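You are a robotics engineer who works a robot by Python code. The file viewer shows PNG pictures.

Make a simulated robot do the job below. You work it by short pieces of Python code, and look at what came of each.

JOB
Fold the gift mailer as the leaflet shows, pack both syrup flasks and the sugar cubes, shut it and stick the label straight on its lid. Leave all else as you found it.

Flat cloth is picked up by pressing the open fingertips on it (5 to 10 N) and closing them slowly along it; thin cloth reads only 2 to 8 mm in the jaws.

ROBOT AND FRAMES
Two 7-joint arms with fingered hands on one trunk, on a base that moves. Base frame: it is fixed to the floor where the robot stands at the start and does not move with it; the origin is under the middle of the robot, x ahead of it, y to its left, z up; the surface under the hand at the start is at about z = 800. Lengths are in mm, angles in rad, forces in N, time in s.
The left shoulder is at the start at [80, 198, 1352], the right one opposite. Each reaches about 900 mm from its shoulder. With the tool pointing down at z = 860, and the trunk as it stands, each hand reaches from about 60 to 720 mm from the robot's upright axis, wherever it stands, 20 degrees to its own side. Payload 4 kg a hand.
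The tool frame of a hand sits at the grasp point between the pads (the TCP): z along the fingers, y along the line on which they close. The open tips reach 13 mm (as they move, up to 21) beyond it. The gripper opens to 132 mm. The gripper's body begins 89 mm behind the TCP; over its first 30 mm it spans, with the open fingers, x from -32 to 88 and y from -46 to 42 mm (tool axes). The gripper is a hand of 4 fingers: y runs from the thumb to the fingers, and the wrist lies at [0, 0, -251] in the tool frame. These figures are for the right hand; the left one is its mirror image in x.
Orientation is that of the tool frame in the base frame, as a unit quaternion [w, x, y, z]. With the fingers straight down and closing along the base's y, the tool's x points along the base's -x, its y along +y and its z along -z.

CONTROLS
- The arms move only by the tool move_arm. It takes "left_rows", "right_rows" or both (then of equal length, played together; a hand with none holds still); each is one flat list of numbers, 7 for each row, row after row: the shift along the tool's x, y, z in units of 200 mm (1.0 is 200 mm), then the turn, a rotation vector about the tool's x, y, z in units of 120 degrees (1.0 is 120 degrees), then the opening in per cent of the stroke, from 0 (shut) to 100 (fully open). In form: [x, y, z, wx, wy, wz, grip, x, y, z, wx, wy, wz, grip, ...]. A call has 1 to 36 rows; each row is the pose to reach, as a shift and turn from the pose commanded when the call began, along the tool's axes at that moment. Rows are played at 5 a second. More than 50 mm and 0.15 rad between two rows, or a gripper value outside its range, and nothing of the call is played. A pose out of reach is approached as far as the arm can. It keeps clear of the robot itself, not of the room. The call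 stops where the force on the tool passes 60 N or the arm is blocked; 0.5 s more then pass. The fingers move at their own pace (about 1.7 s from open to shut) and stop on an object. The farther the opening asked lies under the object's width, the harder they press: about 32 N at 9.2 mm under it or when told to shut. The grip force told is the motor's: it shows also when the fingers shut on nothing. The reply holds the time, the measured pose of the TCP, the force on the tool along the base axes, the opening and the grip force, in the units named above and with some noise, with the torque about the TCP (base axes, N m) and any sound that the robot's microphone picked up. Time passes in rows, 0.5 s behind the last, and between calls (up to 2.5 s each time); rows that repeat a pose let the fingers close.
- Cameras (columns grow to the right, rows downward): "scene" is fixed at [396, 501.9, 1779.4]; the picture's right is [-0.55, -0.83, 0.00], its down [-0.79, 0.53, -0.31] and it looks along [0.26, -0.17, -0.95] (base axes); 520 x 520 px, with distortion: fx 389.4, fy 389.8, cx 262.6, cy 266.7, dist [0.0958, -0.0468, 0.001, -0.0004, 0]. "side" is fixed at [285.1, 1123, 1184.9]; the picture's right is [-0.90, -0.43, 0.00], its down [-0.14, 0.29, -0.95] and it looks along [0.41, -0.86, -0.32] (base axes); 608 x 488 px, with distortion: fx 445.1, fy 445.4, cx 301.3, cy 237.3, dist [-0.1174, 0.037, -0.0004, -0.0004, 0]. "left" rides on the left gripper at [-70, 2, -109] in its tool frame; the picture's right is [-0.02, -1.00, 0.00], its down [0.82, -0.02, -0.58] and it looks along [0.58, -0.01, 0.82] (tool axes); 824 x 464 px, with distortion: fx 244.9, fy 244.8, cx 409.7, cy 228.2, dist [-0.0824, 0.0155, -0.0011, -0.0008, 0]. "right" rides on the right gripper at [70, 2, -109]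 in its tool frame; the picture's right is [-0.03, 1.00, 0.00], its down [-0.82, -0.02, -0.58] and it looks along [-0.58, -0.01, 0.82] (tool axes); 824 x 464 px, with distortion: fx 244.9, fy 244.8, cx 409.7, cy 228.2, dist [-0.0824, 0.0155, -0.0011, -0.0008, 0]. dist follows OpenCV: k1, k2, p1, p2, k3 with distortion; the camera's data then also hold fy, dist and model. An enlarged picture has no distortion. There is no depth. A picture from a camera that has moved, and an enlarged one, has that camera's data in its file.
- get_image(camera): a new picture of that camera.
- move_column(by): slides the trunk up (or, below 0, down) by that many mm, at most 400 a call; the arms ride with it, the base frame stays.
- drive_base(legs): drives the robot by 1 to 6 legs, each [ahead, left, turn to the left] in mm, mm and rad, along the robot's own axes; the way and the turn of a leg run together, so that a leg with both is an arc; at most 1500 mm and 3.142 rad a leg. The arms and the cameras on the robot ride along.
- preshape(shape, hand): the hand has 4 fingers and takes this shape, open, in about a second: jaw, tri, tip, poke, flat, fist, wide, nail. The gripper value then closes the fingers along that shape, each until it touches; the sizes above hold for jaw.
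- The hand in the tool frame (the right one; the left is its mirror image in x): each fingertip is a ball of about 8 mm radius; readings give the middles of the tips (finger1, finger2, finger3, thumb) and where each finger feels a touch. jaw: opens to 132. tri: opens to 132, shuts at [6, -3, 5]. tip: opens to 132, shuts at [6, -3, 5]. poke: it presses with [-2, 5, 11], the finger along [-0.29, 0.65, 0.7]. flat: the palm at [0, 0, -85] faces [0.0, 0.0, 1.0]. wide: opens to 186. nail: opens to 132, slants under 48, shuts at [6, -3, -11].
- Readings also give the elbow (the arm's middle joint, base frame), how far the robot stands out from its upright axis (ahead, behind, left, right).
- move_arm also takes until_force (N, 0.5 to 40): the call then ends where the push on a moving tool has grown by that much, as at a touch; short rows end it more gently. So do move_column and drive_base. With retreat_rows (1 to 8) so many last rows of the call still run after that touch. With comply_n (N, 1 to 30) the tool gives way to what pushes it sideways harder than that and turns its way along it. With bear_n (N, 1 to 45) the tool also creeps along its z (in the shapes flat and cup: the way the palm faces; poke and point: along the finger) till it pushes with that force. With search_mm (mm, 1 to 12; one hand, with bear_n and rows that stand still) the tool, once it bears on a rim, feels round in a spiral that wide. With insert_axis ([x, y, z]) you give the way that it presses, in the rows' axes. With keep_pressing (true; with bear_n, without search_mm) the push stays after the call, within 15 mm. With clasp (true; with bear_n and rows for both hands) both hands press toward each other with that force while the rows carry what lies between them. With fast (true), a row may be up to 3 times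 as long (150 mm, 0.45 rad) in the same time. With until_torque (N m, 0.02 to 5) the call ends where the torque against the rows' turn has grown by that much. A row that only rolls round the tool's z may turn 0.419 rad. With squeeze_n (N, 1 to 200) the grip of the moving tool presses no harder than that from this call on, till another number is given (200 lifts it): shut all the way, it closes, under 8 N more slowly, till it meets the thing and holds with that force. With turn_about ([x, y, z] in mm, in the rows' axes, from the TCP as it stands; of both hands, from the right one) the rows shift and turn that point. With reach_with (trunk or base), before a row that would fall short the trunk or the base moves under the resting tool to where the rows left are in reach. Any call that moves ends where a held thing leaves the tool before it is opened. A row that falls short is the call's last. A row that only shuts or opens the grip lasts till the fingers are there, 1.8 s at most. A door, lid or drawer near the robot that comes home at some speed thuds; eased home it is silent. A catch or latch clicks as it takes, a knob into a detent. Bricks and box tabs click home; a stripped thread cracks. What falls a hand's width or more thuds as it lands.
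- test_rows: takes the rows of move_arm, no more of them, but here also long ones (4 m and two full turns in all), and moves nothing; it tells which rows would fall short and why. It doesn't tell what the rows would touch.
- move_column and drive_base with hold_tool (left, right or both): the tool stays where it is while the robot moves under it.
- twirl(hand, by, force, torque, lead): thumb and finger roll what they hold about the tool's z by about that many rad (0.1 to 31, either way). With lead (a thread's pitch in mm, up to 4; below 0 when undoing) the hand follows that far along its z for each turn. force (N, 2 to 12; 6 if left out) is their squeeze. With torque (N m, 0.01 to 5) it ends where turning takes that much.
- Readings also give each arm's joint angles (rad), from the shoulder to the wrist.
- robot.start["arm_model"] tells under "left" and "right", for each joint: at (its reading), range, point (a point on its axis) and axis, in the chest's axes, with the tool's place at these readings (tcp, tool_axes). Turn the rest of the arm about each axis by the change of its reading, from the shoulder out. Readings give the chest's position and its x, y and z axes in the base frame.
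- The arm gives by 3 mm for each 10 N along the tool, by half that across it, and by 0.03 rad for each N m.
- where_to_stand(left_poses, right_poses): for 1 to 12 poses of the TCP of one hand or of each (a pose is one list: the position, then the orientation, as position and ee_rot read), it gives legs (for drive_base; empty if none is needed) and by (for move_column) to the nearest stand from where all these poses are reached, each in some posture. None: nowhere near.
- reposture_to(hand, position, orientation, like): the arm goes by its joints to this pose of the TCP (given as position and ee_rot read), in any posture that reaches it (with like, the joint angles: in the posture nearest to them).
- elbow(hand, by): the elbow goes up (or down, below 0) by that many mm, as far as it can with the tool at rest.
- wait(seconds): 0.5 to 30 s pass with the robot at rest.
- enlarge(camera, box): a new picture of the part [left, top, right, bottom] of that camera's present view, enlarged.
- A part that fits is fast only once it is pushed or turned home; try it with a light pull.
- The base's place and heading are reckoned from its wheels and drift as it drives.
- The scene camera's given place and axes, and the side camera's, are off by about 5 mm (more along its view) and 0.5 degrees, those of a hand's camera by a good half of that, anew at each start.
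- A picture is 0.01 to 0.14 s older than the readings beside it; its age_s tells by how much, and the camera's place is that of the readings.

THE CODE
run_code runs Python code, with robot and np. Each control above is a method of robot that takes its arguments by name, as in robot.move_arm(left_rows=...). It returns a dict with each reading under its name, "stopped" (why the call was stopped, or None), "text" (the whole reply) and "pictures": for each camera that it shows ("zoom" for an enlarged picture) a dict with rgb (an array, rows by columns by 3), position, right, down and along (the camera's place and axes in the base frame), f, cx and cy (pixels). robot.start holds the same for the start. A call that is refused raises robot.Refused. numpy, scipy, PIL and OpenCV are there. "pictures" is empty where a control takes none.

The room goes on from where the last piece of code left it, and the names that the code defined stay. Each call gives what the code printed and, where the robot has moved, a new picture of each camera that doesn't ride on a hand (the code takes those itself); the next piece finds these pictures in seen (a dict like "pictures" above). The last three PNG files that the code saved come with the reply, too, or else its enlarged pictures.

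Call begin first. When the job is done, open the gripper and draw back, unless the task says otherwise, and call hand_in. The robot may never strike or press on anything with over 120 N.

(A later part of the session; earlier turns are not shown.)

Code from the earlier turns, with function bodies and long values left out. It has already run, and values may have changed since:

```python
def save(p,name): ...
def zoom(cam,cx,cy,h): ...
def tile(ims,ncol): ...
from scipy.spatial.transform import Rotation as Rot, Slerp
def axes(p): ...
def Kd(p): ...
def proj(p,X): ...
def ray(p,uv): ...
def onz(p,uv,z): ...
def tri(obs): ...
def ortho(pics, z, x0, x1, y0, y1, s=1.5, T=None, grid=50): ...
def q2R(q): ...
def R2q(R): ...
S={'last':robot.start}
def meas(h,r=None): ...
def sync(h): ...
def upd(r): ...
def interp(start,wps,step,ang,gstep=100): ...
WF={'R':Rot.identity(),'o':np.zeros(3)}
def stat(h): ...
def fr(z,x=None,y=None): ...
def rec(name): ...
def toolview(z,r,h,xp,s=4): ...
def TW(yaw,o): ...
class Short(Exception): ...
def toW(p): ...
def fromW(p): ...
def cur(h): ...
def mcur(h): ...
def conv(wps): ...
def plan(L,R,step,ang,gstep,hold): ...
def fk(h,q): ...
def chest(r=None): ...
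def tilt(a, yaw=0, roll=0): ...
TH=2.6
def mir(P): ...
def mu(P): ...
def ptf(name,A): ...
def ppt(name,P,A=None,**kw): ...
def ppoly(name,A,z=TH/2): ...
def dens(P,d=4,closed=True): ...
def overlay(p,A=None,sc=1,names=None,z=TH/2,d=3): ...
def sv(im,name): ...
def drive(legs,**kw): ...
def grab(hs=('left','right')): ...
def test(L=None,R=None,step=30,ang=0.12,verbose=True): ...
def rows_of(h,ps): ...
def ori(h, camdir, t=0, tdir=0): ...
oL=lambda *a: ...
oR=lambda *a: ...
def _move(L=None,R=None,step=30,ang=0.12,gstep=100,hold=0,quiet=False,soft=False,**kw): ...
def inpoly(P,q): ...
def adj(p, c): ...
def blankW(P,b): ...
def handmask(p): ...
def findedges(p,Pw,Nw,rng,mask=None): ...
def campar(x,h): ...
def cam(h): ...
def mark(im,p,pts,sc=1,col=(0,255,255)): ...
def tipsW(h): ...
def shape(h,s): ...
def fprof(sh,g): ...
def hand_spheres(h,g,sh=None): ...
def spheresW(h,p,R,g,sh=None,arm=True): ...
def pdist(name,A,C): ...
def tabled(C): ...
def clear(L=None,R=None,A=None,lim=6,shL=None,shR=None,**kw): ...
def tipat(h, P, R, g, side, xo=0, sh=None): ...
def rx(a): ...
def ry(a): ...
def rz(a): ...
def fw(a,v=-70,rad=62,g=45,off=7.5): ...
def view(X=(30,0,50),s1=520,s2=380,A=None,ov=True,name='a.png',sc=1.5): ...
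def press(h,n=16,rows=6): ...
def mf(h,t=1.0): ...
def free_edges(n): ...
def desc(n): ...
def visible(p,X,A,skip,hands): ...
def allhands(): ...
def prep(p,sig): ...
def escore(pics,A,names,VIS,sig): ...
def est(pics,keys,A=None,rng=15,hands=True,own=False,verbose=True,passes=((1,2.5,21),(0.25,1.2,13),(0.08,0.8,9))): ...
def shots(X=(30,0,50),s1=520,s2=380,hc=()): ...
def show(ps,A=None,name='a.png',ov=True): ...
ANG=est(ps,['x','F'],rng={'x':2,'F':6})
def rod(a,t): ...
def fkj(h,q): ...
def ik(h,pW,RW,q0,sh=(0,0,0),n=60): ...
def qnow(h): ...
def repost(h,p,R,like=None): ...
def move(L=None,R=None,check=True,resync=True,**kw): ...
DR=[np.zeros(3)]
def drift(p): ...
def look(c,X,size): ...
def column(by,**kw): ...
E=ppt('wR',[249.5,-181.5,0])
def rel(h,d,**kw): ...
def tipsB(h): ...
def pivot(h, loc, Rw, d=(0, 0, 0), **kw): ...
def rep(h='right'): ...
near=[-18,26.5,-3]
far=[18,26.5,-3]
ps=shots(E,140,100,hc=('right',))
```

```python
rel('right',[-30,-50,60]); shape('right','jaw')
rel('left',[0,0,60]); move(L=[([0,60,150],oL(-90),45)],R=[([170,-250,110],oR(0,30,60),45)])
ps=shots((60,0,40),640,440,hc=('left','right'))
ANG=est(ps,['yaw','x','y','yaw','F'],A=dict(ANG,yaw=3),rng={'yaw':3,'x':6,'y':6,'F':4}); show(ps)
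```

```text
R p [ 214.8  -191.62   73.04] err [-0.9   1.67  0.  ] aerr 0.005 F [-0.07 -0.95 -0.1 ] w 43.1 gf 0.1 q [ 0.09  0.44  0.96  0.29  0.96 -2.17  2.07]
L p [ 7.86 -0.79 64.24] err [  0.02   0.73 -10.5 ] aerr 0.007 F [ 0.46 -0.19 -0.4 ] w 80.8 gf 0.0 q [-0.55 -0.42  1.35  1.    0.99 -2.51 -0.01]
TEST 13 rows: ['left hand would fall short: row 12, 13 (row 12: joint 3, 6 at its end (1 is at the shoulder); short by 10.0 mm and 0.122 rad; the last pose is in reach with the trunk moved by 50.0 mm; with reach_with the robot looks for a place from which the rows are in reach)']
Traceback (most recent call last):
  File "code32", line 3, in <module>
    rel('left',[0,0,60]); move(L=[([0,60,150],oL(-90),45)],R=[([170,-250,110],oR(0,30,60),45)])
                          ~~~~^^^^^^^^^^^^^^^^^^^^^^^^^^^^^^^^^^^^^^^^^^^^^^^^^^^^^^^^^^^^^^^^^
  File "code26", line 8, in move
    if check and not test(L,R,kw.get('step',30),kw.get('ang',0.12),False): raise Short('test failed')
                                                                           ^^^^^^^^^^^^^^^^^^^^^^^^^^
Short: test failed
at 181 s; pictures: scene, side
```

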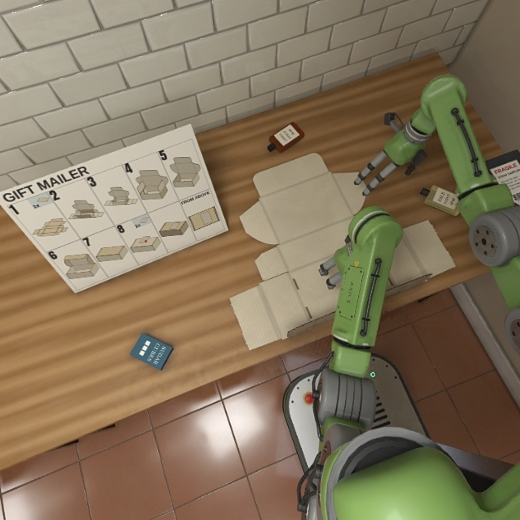

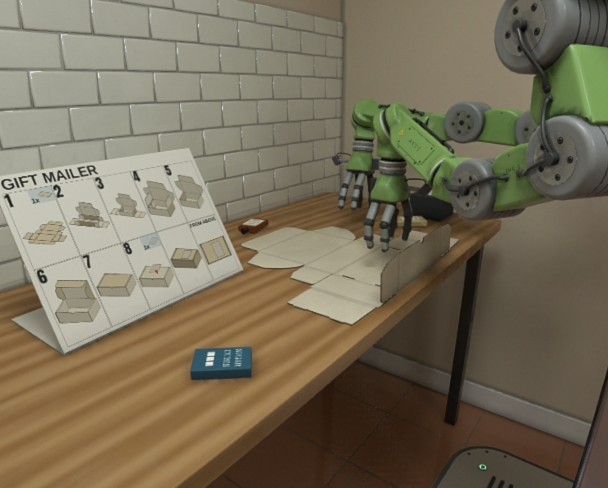

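```python
column(75)
move(L=[([0,60,160],oL(-90),45)],R=[([170,-250,130],oR(0,30,60),45)],hold=2)
ps=shots((60,0,40),640,440,hc=('left','right'))
ANG=est(ps,['yaw','x','y','yaw','F'],A=dict(ANG,yaw=3),rng={'yaw':3,'x':6,'y':6,'F':4}); show(ps)
```

```text
chest z 537.0427328014737 None
L p [ -0.13  60.91 160.54] err [-0.13  0.91  0.54] aerr 0.008 F [ 0.36 -0.22 -0.1 ] w 59.4 gf 0.1 q [-0.42 -0.67  1.65  0.97  1.   -2.54  1.43]
R p [ 168.25 -249.94  130.14] err [-1.75  0.06  0.14] aerr 0.005 F [-0.56  0.58  0.3 ] w 58.7 gf 0.2 q [ 0.37 -0.12  1.32  0.54  1.18 -2.    1.92]
est {'yaw': 2.7, 'x': -0.2, 'y': 1.5, 'F': 93.2}
at 186 s; pictures: scene, side, a.png
```

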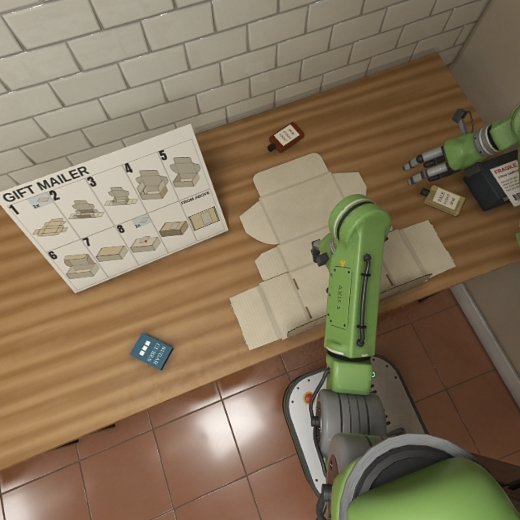

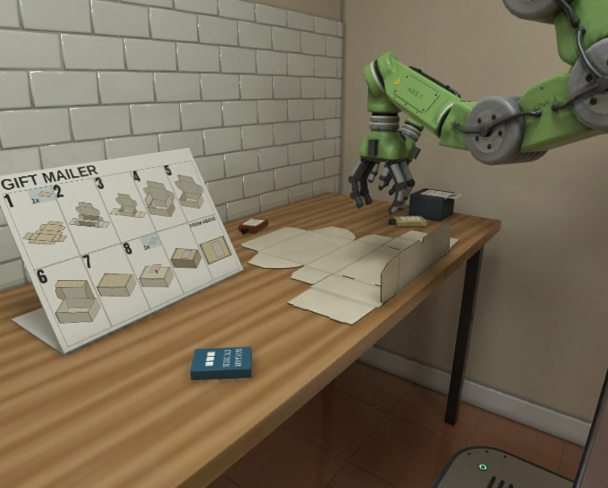

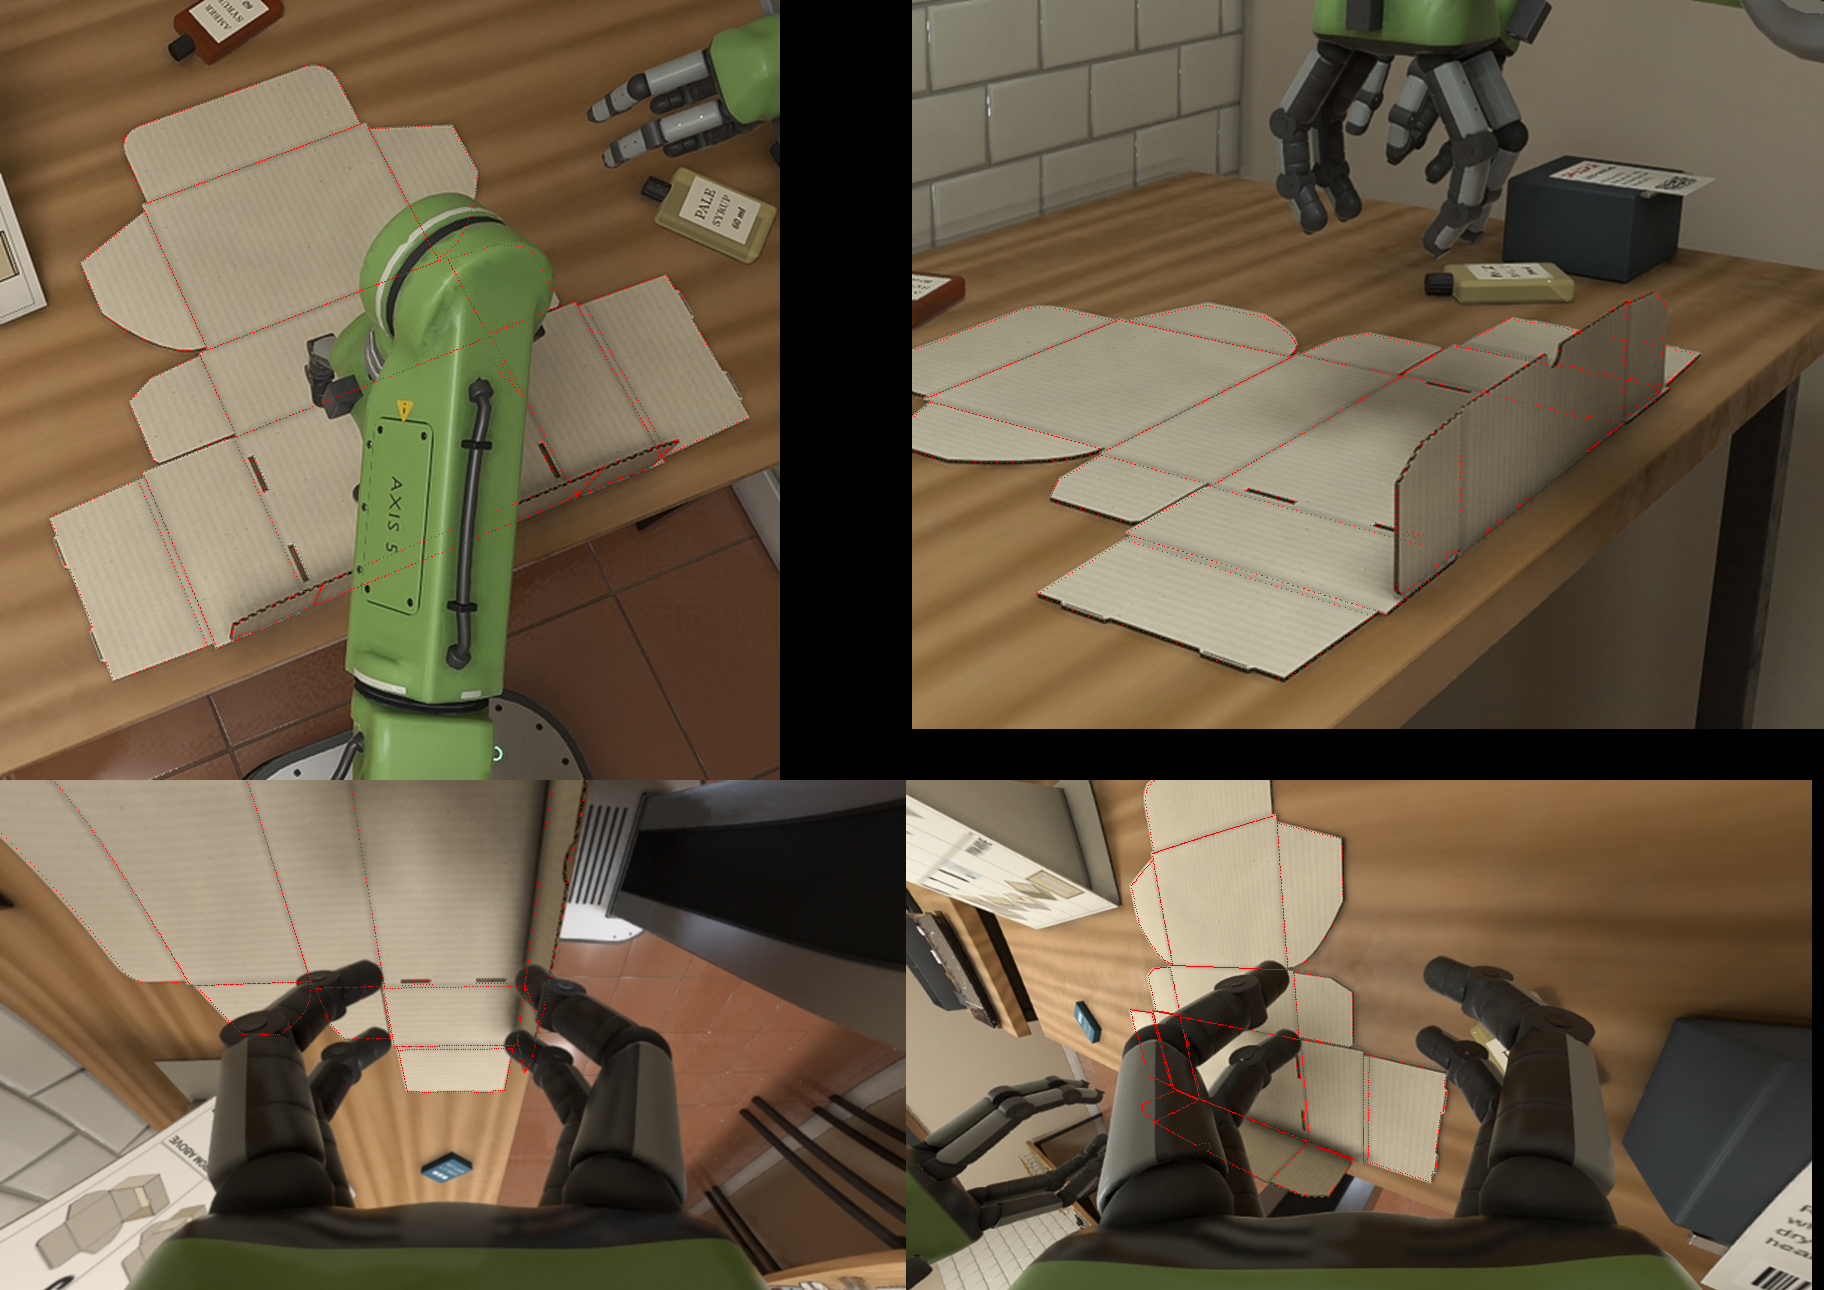

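```python
def Rb(A=None): return rz((A or ANG)['yaw'])
def pnorm(n,A): return ptf(n,A)[0].apply([0,0,1.])
def bw(A,ub=240,vb=-156,off=7.5,d=None,g=45):
    a=A['B']+A['lid']
    if d is None:
        t=np.interp(a,[0,15,40,90,140],[62,70,68,58,50]); hd=np.interp(a,[0,40,90,140],[62,65,68,75])
        d=Rb(A).apply([np.sin(np.radians(t))*np.cos(np.radians(hd)),np.sin(np.radians(t))*np.sin(np.radians(hd)),-np.cos(np.radians(t))])
    R=fr(d,y=-pnorm('lid',A)); P=ppt('wR',[ub,vb,-off],A)
    return (tipat('right',P,R,g,1),R,g)
q=qnow('right')
for a,l,w in((5,0,0),(20,8,8),(40,15,14),(70,13,12),(100,12,10),(125,12,10)):
    A=dict(ANG,B=a,lid=l,wR=w); wp=bw(A); q,e,pts=ik('right',wp[0],wp[1],q); print(a,wp[0],q,round(e,3),pts[5],pts[3],[c for c in clear(R=wp,A=A,L=([0,300,300],oL(0),0))])
def pin(a,dz=0,g=0,v=0):
    R=Rb()*ry(-(93-a)*0.35)*oL(-90); P=ppt('F',[-76.7-54,v,TH/2],F=a)+[0,0,dz]
    return (P-R.apply([0,0,5.5]),R,g)
test(L=[pin(93,55,25),pin(93,0,25),pin(75),pin(58)])
```

```text
5 [ 248.83 -131.41   42.7 ] [ 0.29  0.48  0.46  0.21  1.65 -1.51  1.58] 0.0 [ 153.1  -337.36  150.29] [ -98.62 -261.65  309.21] ['R.dist+-wR 0', 'R.mid+-wR -3', 'R.tip+-wR 0', 'R.dist+-table -7', 'R.mid+-table -6', 'R.tip+-table -2']
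20 [ 219.36 -130.87   97.88] [ 0.33  0.18  0.78  0.38  1.74 -1.7   1.38] 0.0 [ 126.94 -346.43  188.15] [-145.66 -254.13  295.48] ['R.dist+-wR -0', 'R.mid+-wR 0', 'R.tip+-wR -1']
40 [ 160.67 -131.96  139.72] [ 0.36 -0.18  1.06  0.68  1.74 -1.89  1.07] 0.001 [  77.5  -343.95  246.18] [-207.96 -237.1   284.16] ['R.dist+-wR 0', 'R.mid+-wR 1', 'R.tip+-wR -1']
70 [  83.41 -143.14  158.75] [ 0.43 -0.49  1.21  0.99  1.78 -2.13  0.72] 0.001 [  10.42 -346.64  286.88] [-268.77 -218.85  278.27] ['R.dist+-wR -0', 'R.mid+-wR 3', 'R.tip+-wR -2']
100 [   4.   -158.53  146.01] [ 0.54 -0.71  1.25  1.2   1.88 -2.4   0.4 ] 0.0 [ -53.07 -354.84  292.11] [-316.58 -197.85  275.88] ['R.dist+-wR 1', 'R.tip+-wR -2']
125 [ -52.27 -171.43  106.82] [ 0.63 -0.79  1.17  1.31  1.9  -2.56  0.06] 0.001 [ -94.83 -360.49  266.88] [-342.97 -179.45  267.54] ['R.dist--eFR 5', 'R.tip--eFR 0', 'R.dist+-wR 3', 'R.tip+-wR -2']
TEST 8 rows: ['every row is in reach']
at 186 s; pictures: scene, side
```

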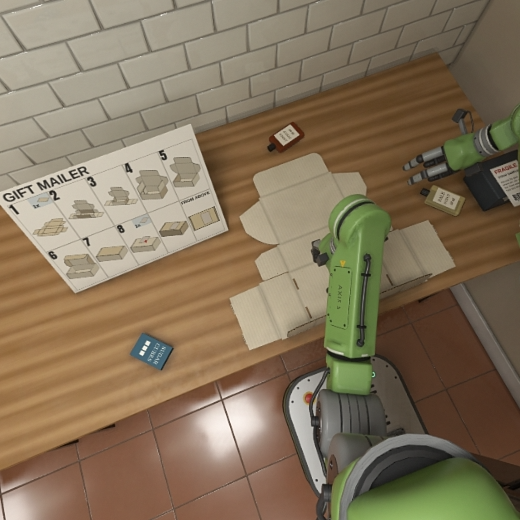

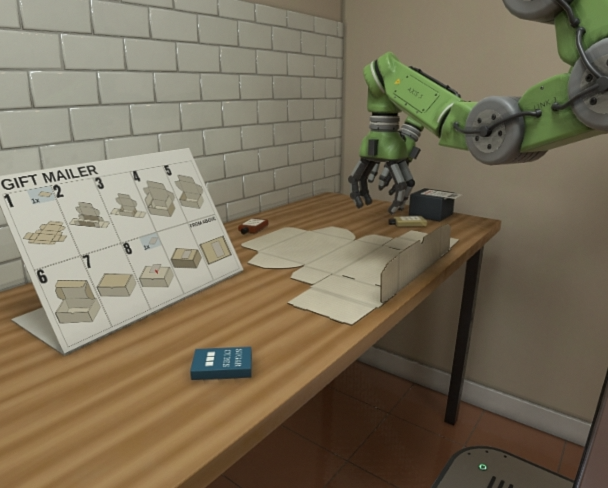

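```python
w_in=bw(dict(ANG,B=9)); dirn=w_in[1].apply([0,0,1.]); dirn[2]=0; dirn/=np.linalg.norm(dirn)
w_out=(w_in[0]-dirn*65,w_in[1],45)
print(w_in[0],w_out[0],clear(R=w_out))
move(L=[pin(93,55,25)],R=[(w_out[0]+[0,0,50],w_out[1],45)])
move(L=[pin(93,0,25)],R=[w_out],step=15)
move(L=[(None,None,0)],hold=2,squeeze_n=20)
print(S['last'].get('left_touch'),mf('left',.5))
for a in(85,77,69,61):
    move(L=[pin(a+4,-1),pin(a,-1.5)],resync=False,quiet=True); print(a,mf('left',.5))
ps=shots((100,-30,40),560,400,hc=('right',)); show(ps)
```

```text
[ 245.03 -131.7    54.2 ] [ 217.95 -190.79   54.2 ] ['R.dist+-table 3', 'R.mid+-table 3']
L p [-72.95  -2.85 113.34] err [ 1.06 -0.84 -2.37] aerr 0.006 F [-0.51 -0.02 -0.3 ] w 33.9 gf 0.1 q [-0.69 -0.8   1.55  1.15  0.94 -2.44  1.68]
R p [ 218.51 -191.62  104.44] err [ 0.56 -0.83  0.25] aerr 0.004 F [-0.07  0.29 -0.7 ] w 58.7 gf 0.1 q [ 0.44  0.2   0.92  0.21  1.73 -1.79  1.74]
L p [-74.57  -2.12  61.54] err [-0.57 -0.11  0.83] aerr 0.007 F [0.29 0.49 0.2 ] w 34.0 gf 0.0 q [-0.69 -0.74  1.37  1.17  0.81 -2.27  1.56]
R p [ 216.91 -189.34   55.54] err [-1.04  1.45  1.35] aerr 0.004 F [-0.63 -0.36  0.2 ] w 58.7 gf 0.0 q [ 0.44  0.34  0.68  0.18  1.72 -1.72  1.59]
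L p [-74.5   -2.    61.34] err [ 0.07  0.12 -0.2 ] aerr 0.006 F [-0.07  0.29  0.3 ] w 0.1 gf 19.9 q [-0.69 -0.74  1.37  1.17  0.81 -2.27  1.56]
[[-18.5, 0.7, 5.1], [17.2, 1.7, 4.2], [18.0, -0.6, 4.8], [-17.6, -1.6, 4.9]] [0.36 0.37 0.44]
85 [0.79 0.3  3.1 ]
77 [ 1.08 -0.21  3.18]
69 [ 0.63 -0.17  4.1 ]
61 [0.23 1.92 8.27]
at 197 s; pictures: scene, side, a.png
```

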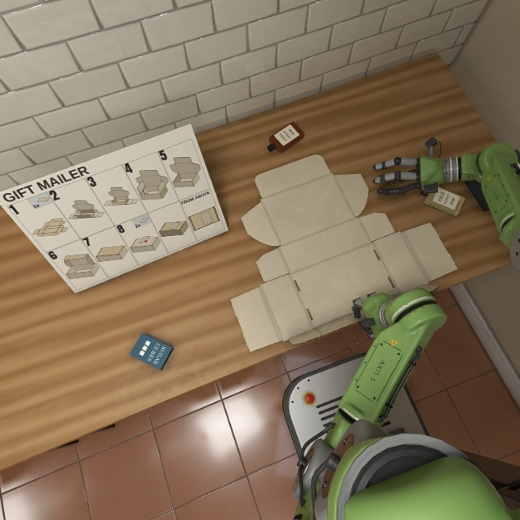

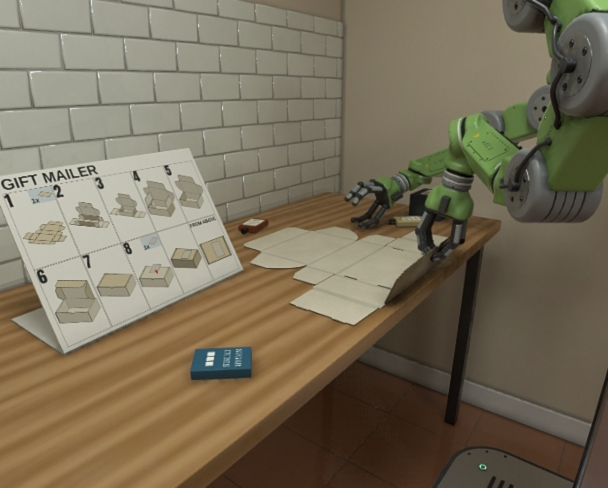

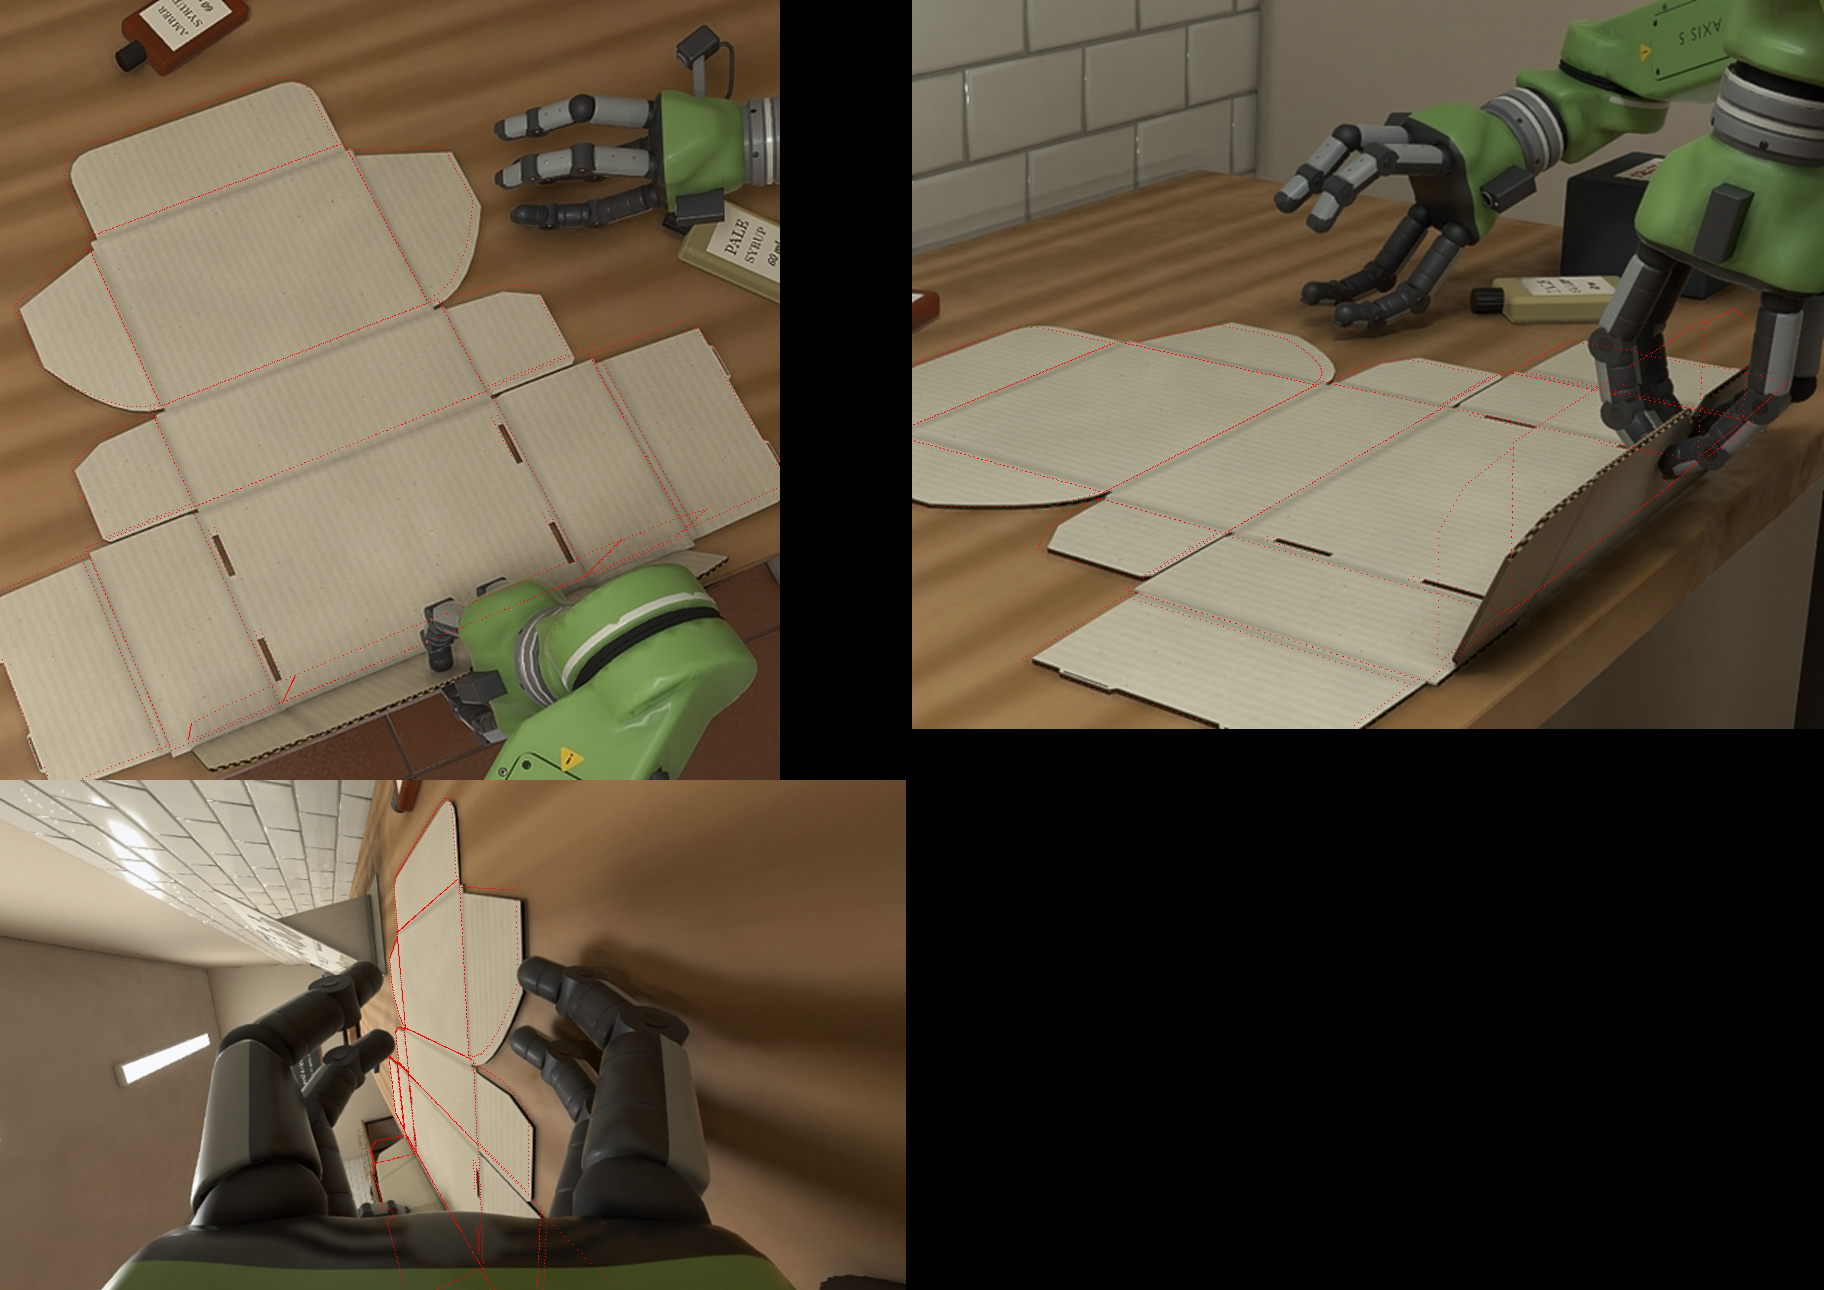

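```python
def tiltA(A,th):
    # tip the blank about its front crease by th degrees
    A=dict(A,pitch=0,z=0); c=ppt('base',[-76.7,0,0],A); A['pitch']=-th; c2=ppt('base',[-76.7,0,0],A); A['x']+=c[0]-c2[0];A['y']+=c[1]-c2[1];A['z']=c[2]-c2[2]; return A
A=est(ps[:2],['x','y','yaw','F'],A=dict(ANG,F=66,x=-3,yaw=2),rng={'x':5,'y':4,'yaw':2,'F':8})
for a in(55,49):
    move(L=[pin(a+3,-1),pin(a,-1)],resync=False,quiet=True); print(a,mf('left',.5),mcur('left')[0])
ps=shots((100,-30,40),560,400,hc=('right',)); show(ps,A)
```

```text
est {'x': -6.3, 'y': 0.7, 'yaw': 2.1, 'F': 67.6}
55 [0.29 1.19 7.29] [-108.     -4.08   54.34]
49 [-0.32  1.21 10.08] [-113.79   -3.98   51.14]
at 200 s; pictures: scene, side, a.png
```

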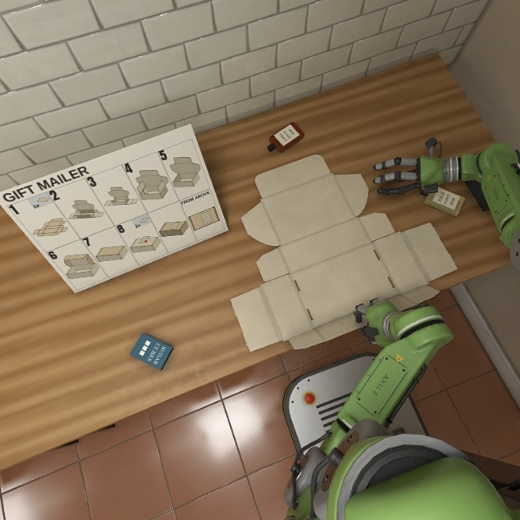

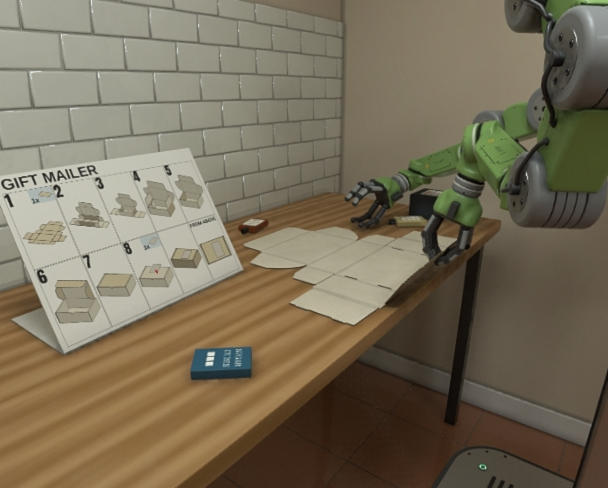

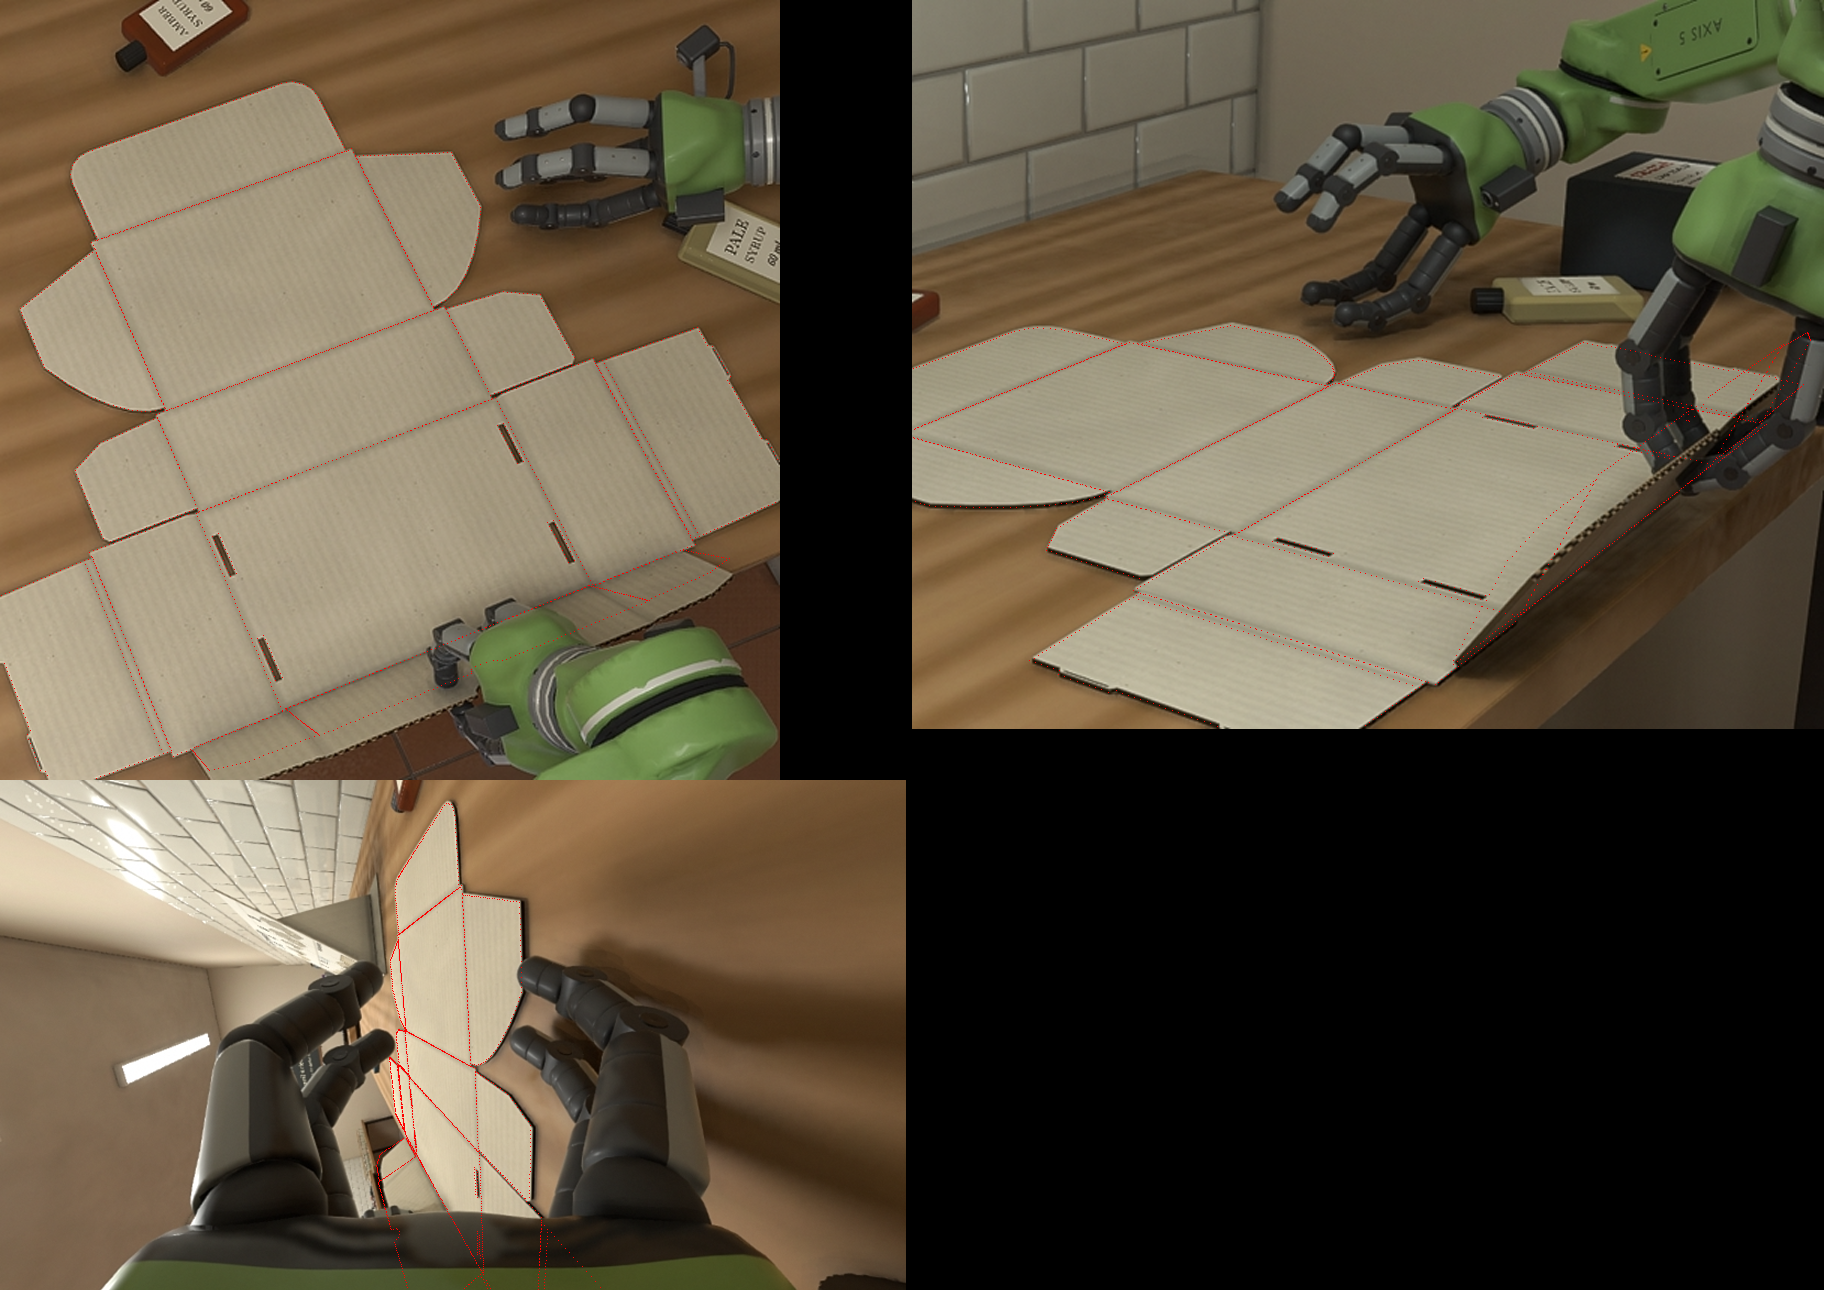

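```python
ANG.update(x=A['x'],y=A['y'],yaw=A['yaw'])
A=est(ps[:2],['F'],A=dict(ANG,F=54),rng=8)
p,R=mcur('left'); Pp=p+R.apply([0,0,5.5]); hinge=ppt('base',[-76.7,0,TH/2]); rad=np.linalg.norm((Pp-hinge)[[0,2]]); print('pin radius',rad)
def pin(a,dz=0,g=0,v=0,rad=rad):
    R=Rb()*ry(-(93-a)*0.35)*oL(-90); P=ppt('F',[-76.7-rad,v,TH/2],F=a)+[0,0,dz]
    return (P-R.apply([0,0,5.5]),R,g)
for a in(60,70,80,88):
    move(L=[pin(a-4,0),pin(a,0)],resync=False,quiet=True); print(a,mf('left',.5),mcur('left')[0])
ps=shots((30,0,40),560,400); ANG=est(ps,['x','y','yaw','F'],A=dict(ANG,F=88),rng={'x':5,'y':4,'yaw':2,'F':8}); show(ps)
print(ppt('base',[[-76.7,-200,0],[-76.7,200,0]]))
```

```text
est {'F': 56.0}
pin radius 53.32586633837111
60 [ 0.05 -0.5   3.49] [-110.81   -3.55   54.84]
70 [0.55 0.62 1.41] [-100.38   -3.21   58.74]
80 [-0.18  0.33  0.16] [-92.11  -1.24  62.04]
88 [0.01 0.12 0.11] [-84.76  -1.78  61.04]
est {'x': -0.8, 'y': -2.0, 'yaw': 0.4, 'F': 82.7}
[[ -76.1  -202.53    0.  ]
 [ -78.89  197.46    0.  ]]
at 205 s; pictures: scene, side, a.png
```

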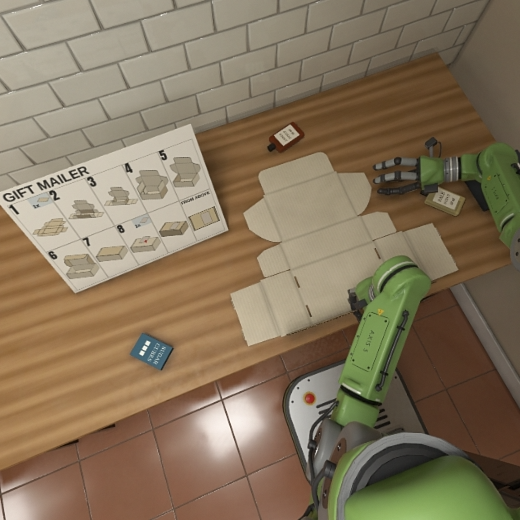

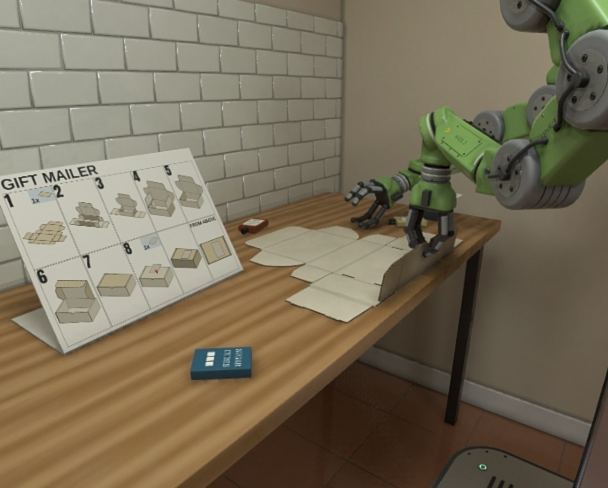

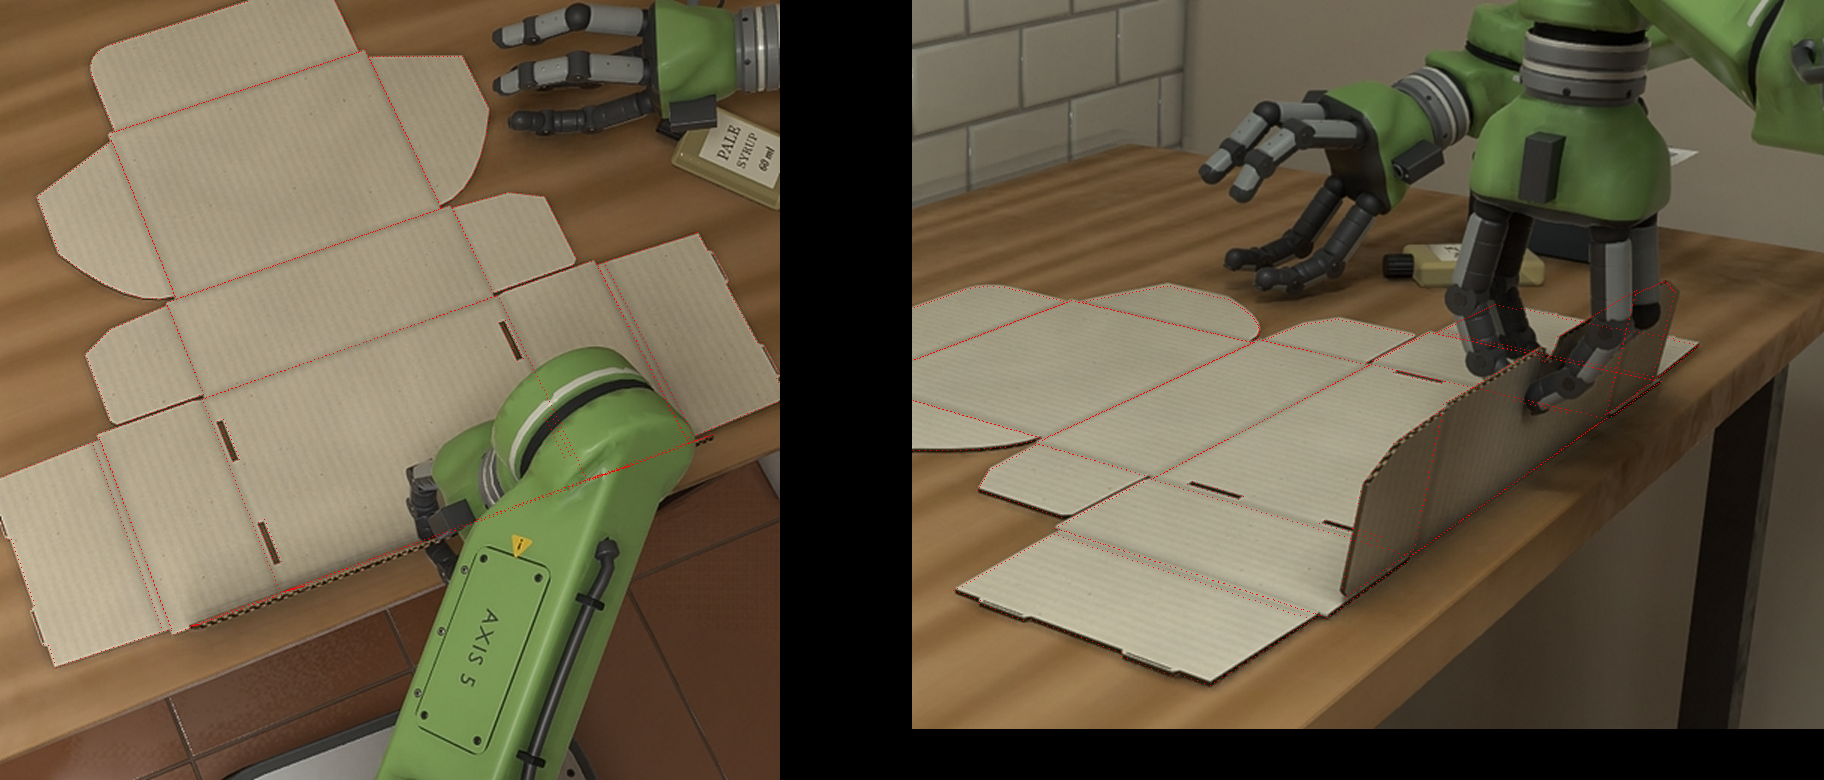

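```python
rel('right',[0,-15,25])
drive([[-62,0,0]])
stat('left'); print(S['last'].get('left_touch'))
ps=shots((-20,0,30),600,420,hc=('right',)); 
A=est(ps[:2],['x','y','yaw','F','x'],A=dict(ANG,x=ANG['x']-55,F=75),rng={'x':12,'y':6,'yaw':2,'F':12}); A2=est(ps[2:],['x','y','yaw'],A=A,rng={'x':5,'y':5,'yaw':1});show(ps,A)
```

```text
R p [ 217.76 -203.87   79.44] err [ 0.34  0.45 -1.2 ] aerr 0.004 F [-0.41  1.24  0.8 ] w 58.7 gf 0.1 q [ 0.46  0.29  0.78  0.18  1.73 -1.77  1.66]
base [-465.88   -1.57] 0.16982979880791405 None []
L p [-148.86   -2.65   61.94] err [0. 0. 0.] aerr 0.000 F [-0.29  0.75  0.6 ] w 0.1 gf 20.1 q [-0.73 -0.79  1.38  1.22  0.76 -2.23  1.55]
[[-17.5, 1.2, 4.9], [18.1, 2.4, 4.8], [17.3, 0.0, 3.9], [-18.6, -1.4, 4.7]]
est {'x': -71.0, 'y': -3.6, 'yaw': -0.3, 'F': 87.5}
est {'x': -68.6, 'y': -3.7, 'yaw': -0.4}
at 207 s; pictures: scene, side, a.png
```

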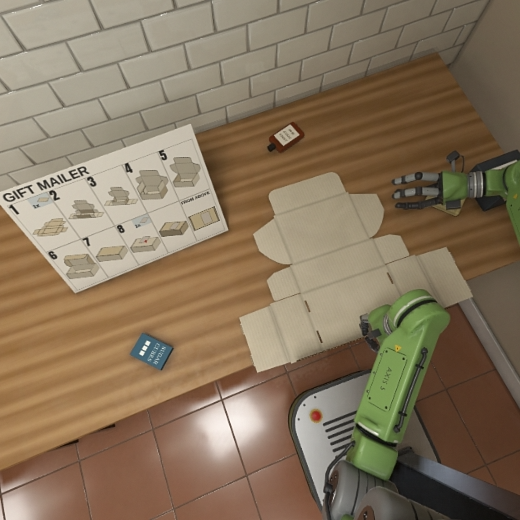

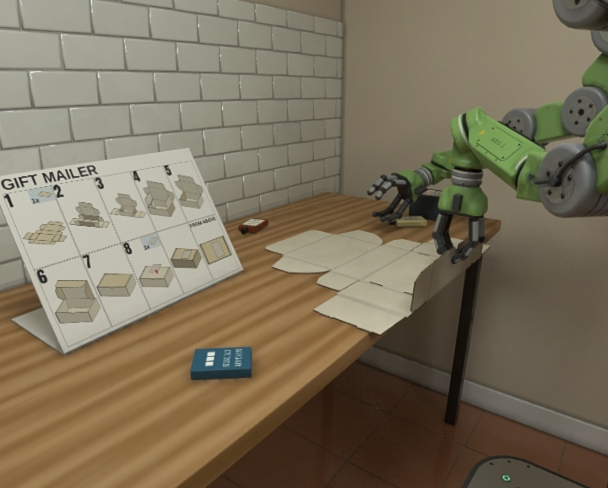

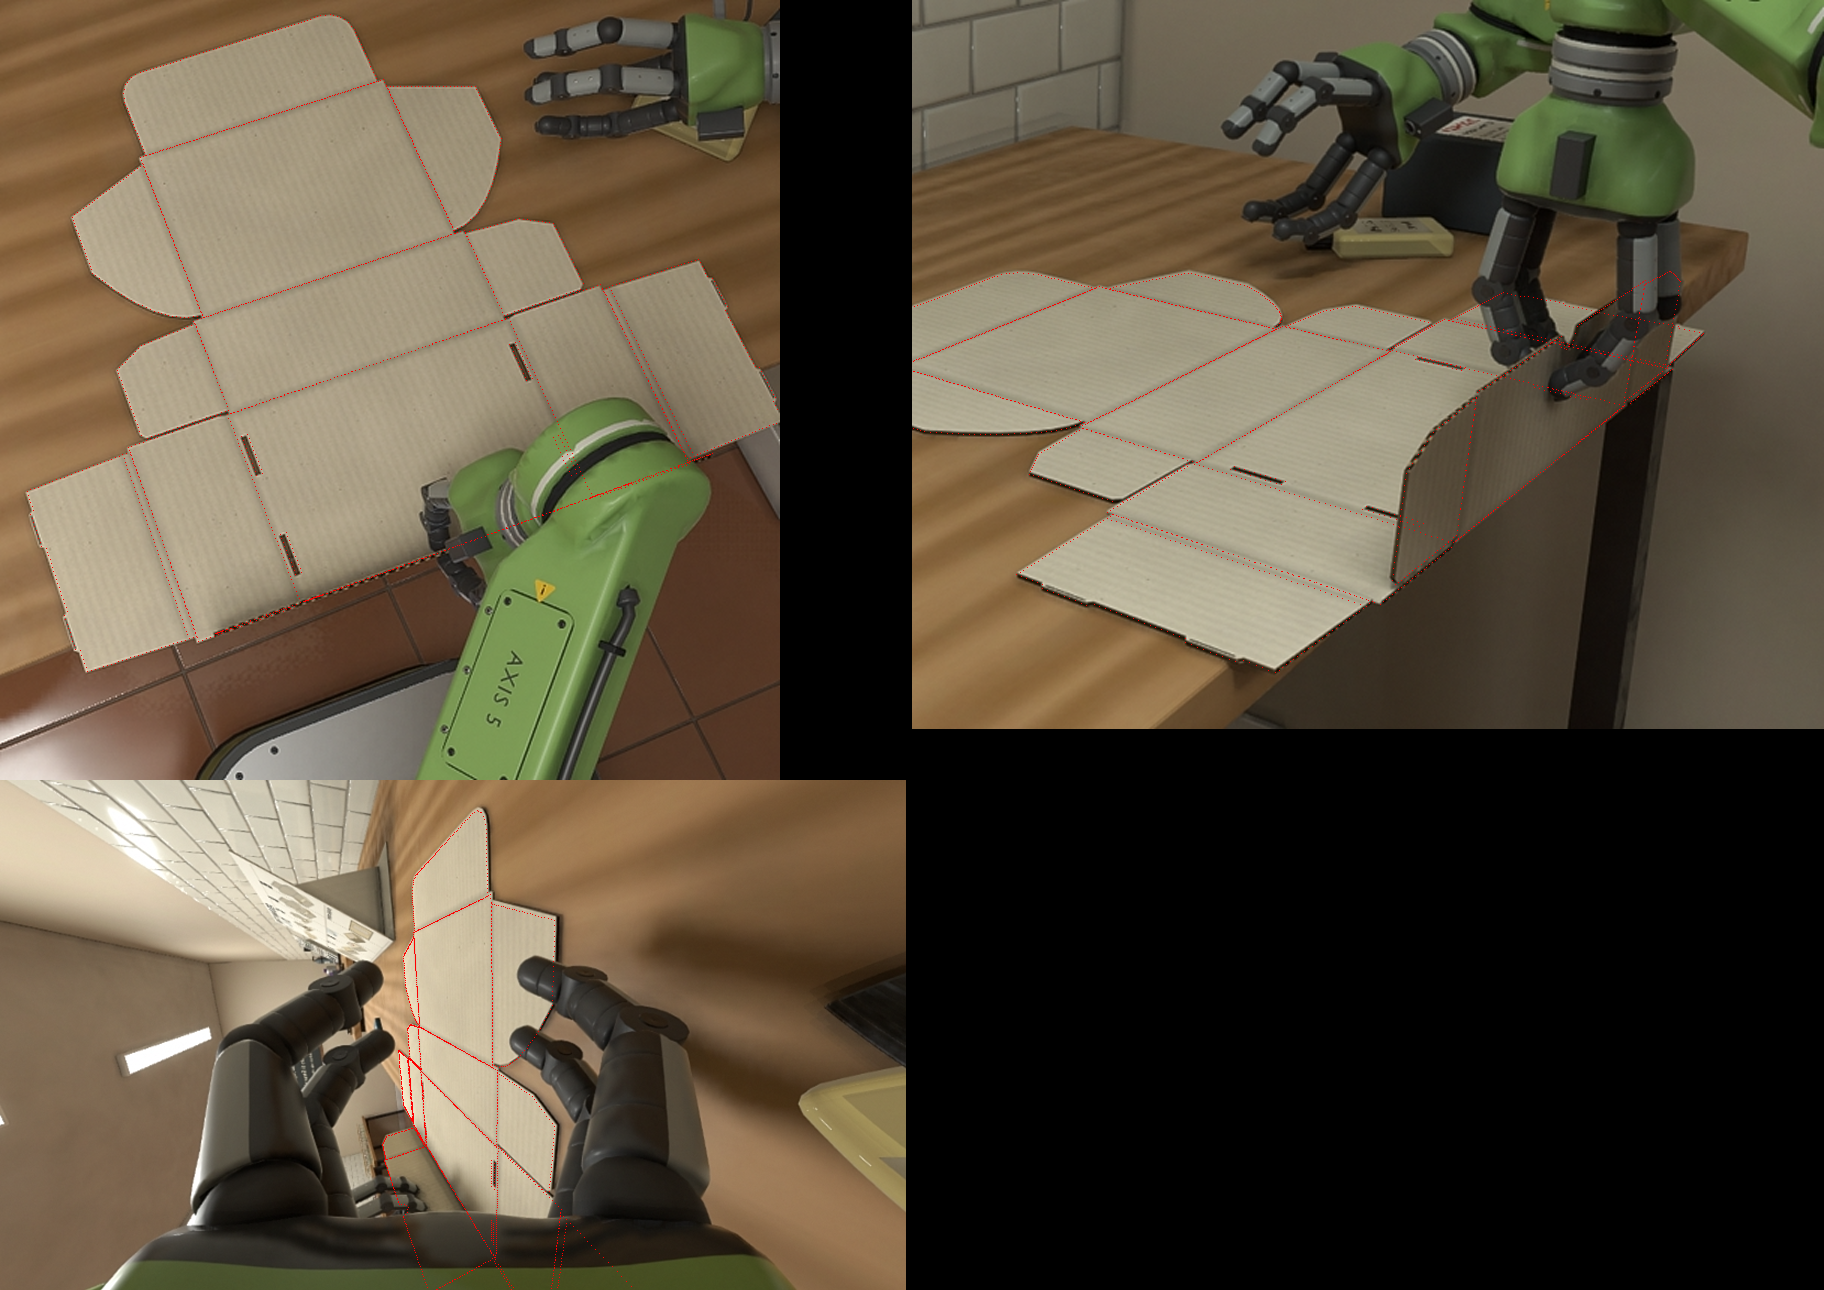

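```python
DR[0]=DR[0]+[2,0,0]; ANG=dict(A,x=A['x']+2)
sync('left'); P0,R0,_=cur('left'); edge=np.array([-107,0,0.])
def see(th):
    Rr=ry(-th); pinp=P0+R0.apply([0,0,5.5]); Rn_=ry(-th*0.4)*R0
    return (edge+Rr.apply(pinp-edge)-Rn_.apply([0,0,5.5]),Rn_,0)
print(see(13)[0]-P0)
w_in=bw(dict(ANG,B=9)); dirn=w_in[1].apply([0,0,1.]); dirn[2]=0; dirn/=np.linalg.norm(dirn)
w_out=(w_in[0]-dirn*62,w_in[1],45); print(w_in[0],w_out[0])
for th in(5,10,15):
    move(L=[see(th-2.5),see(th)],resync=False,quiet=True); print(th,mf('left',.5),mcur('left')[0])
ps=shots((60,-30,40),560,400,hc=('right',)); show(ps)
```

```text
[-12.13   0.   -10.86]
[ 168.85 -149.57   54.2 ] [ 140.07 -204.49   54.2 ]
5 [0.44 0.66 3.96] [-150.58   -1.53   57.24]
10 [0.55 0.28 4.86] [-154.63   -2.64   54.54]
15 [0.3  0.73 4.37] [-161.11   -3.54   50.34]
at 211 s; pictures: scene, side, a.png
```

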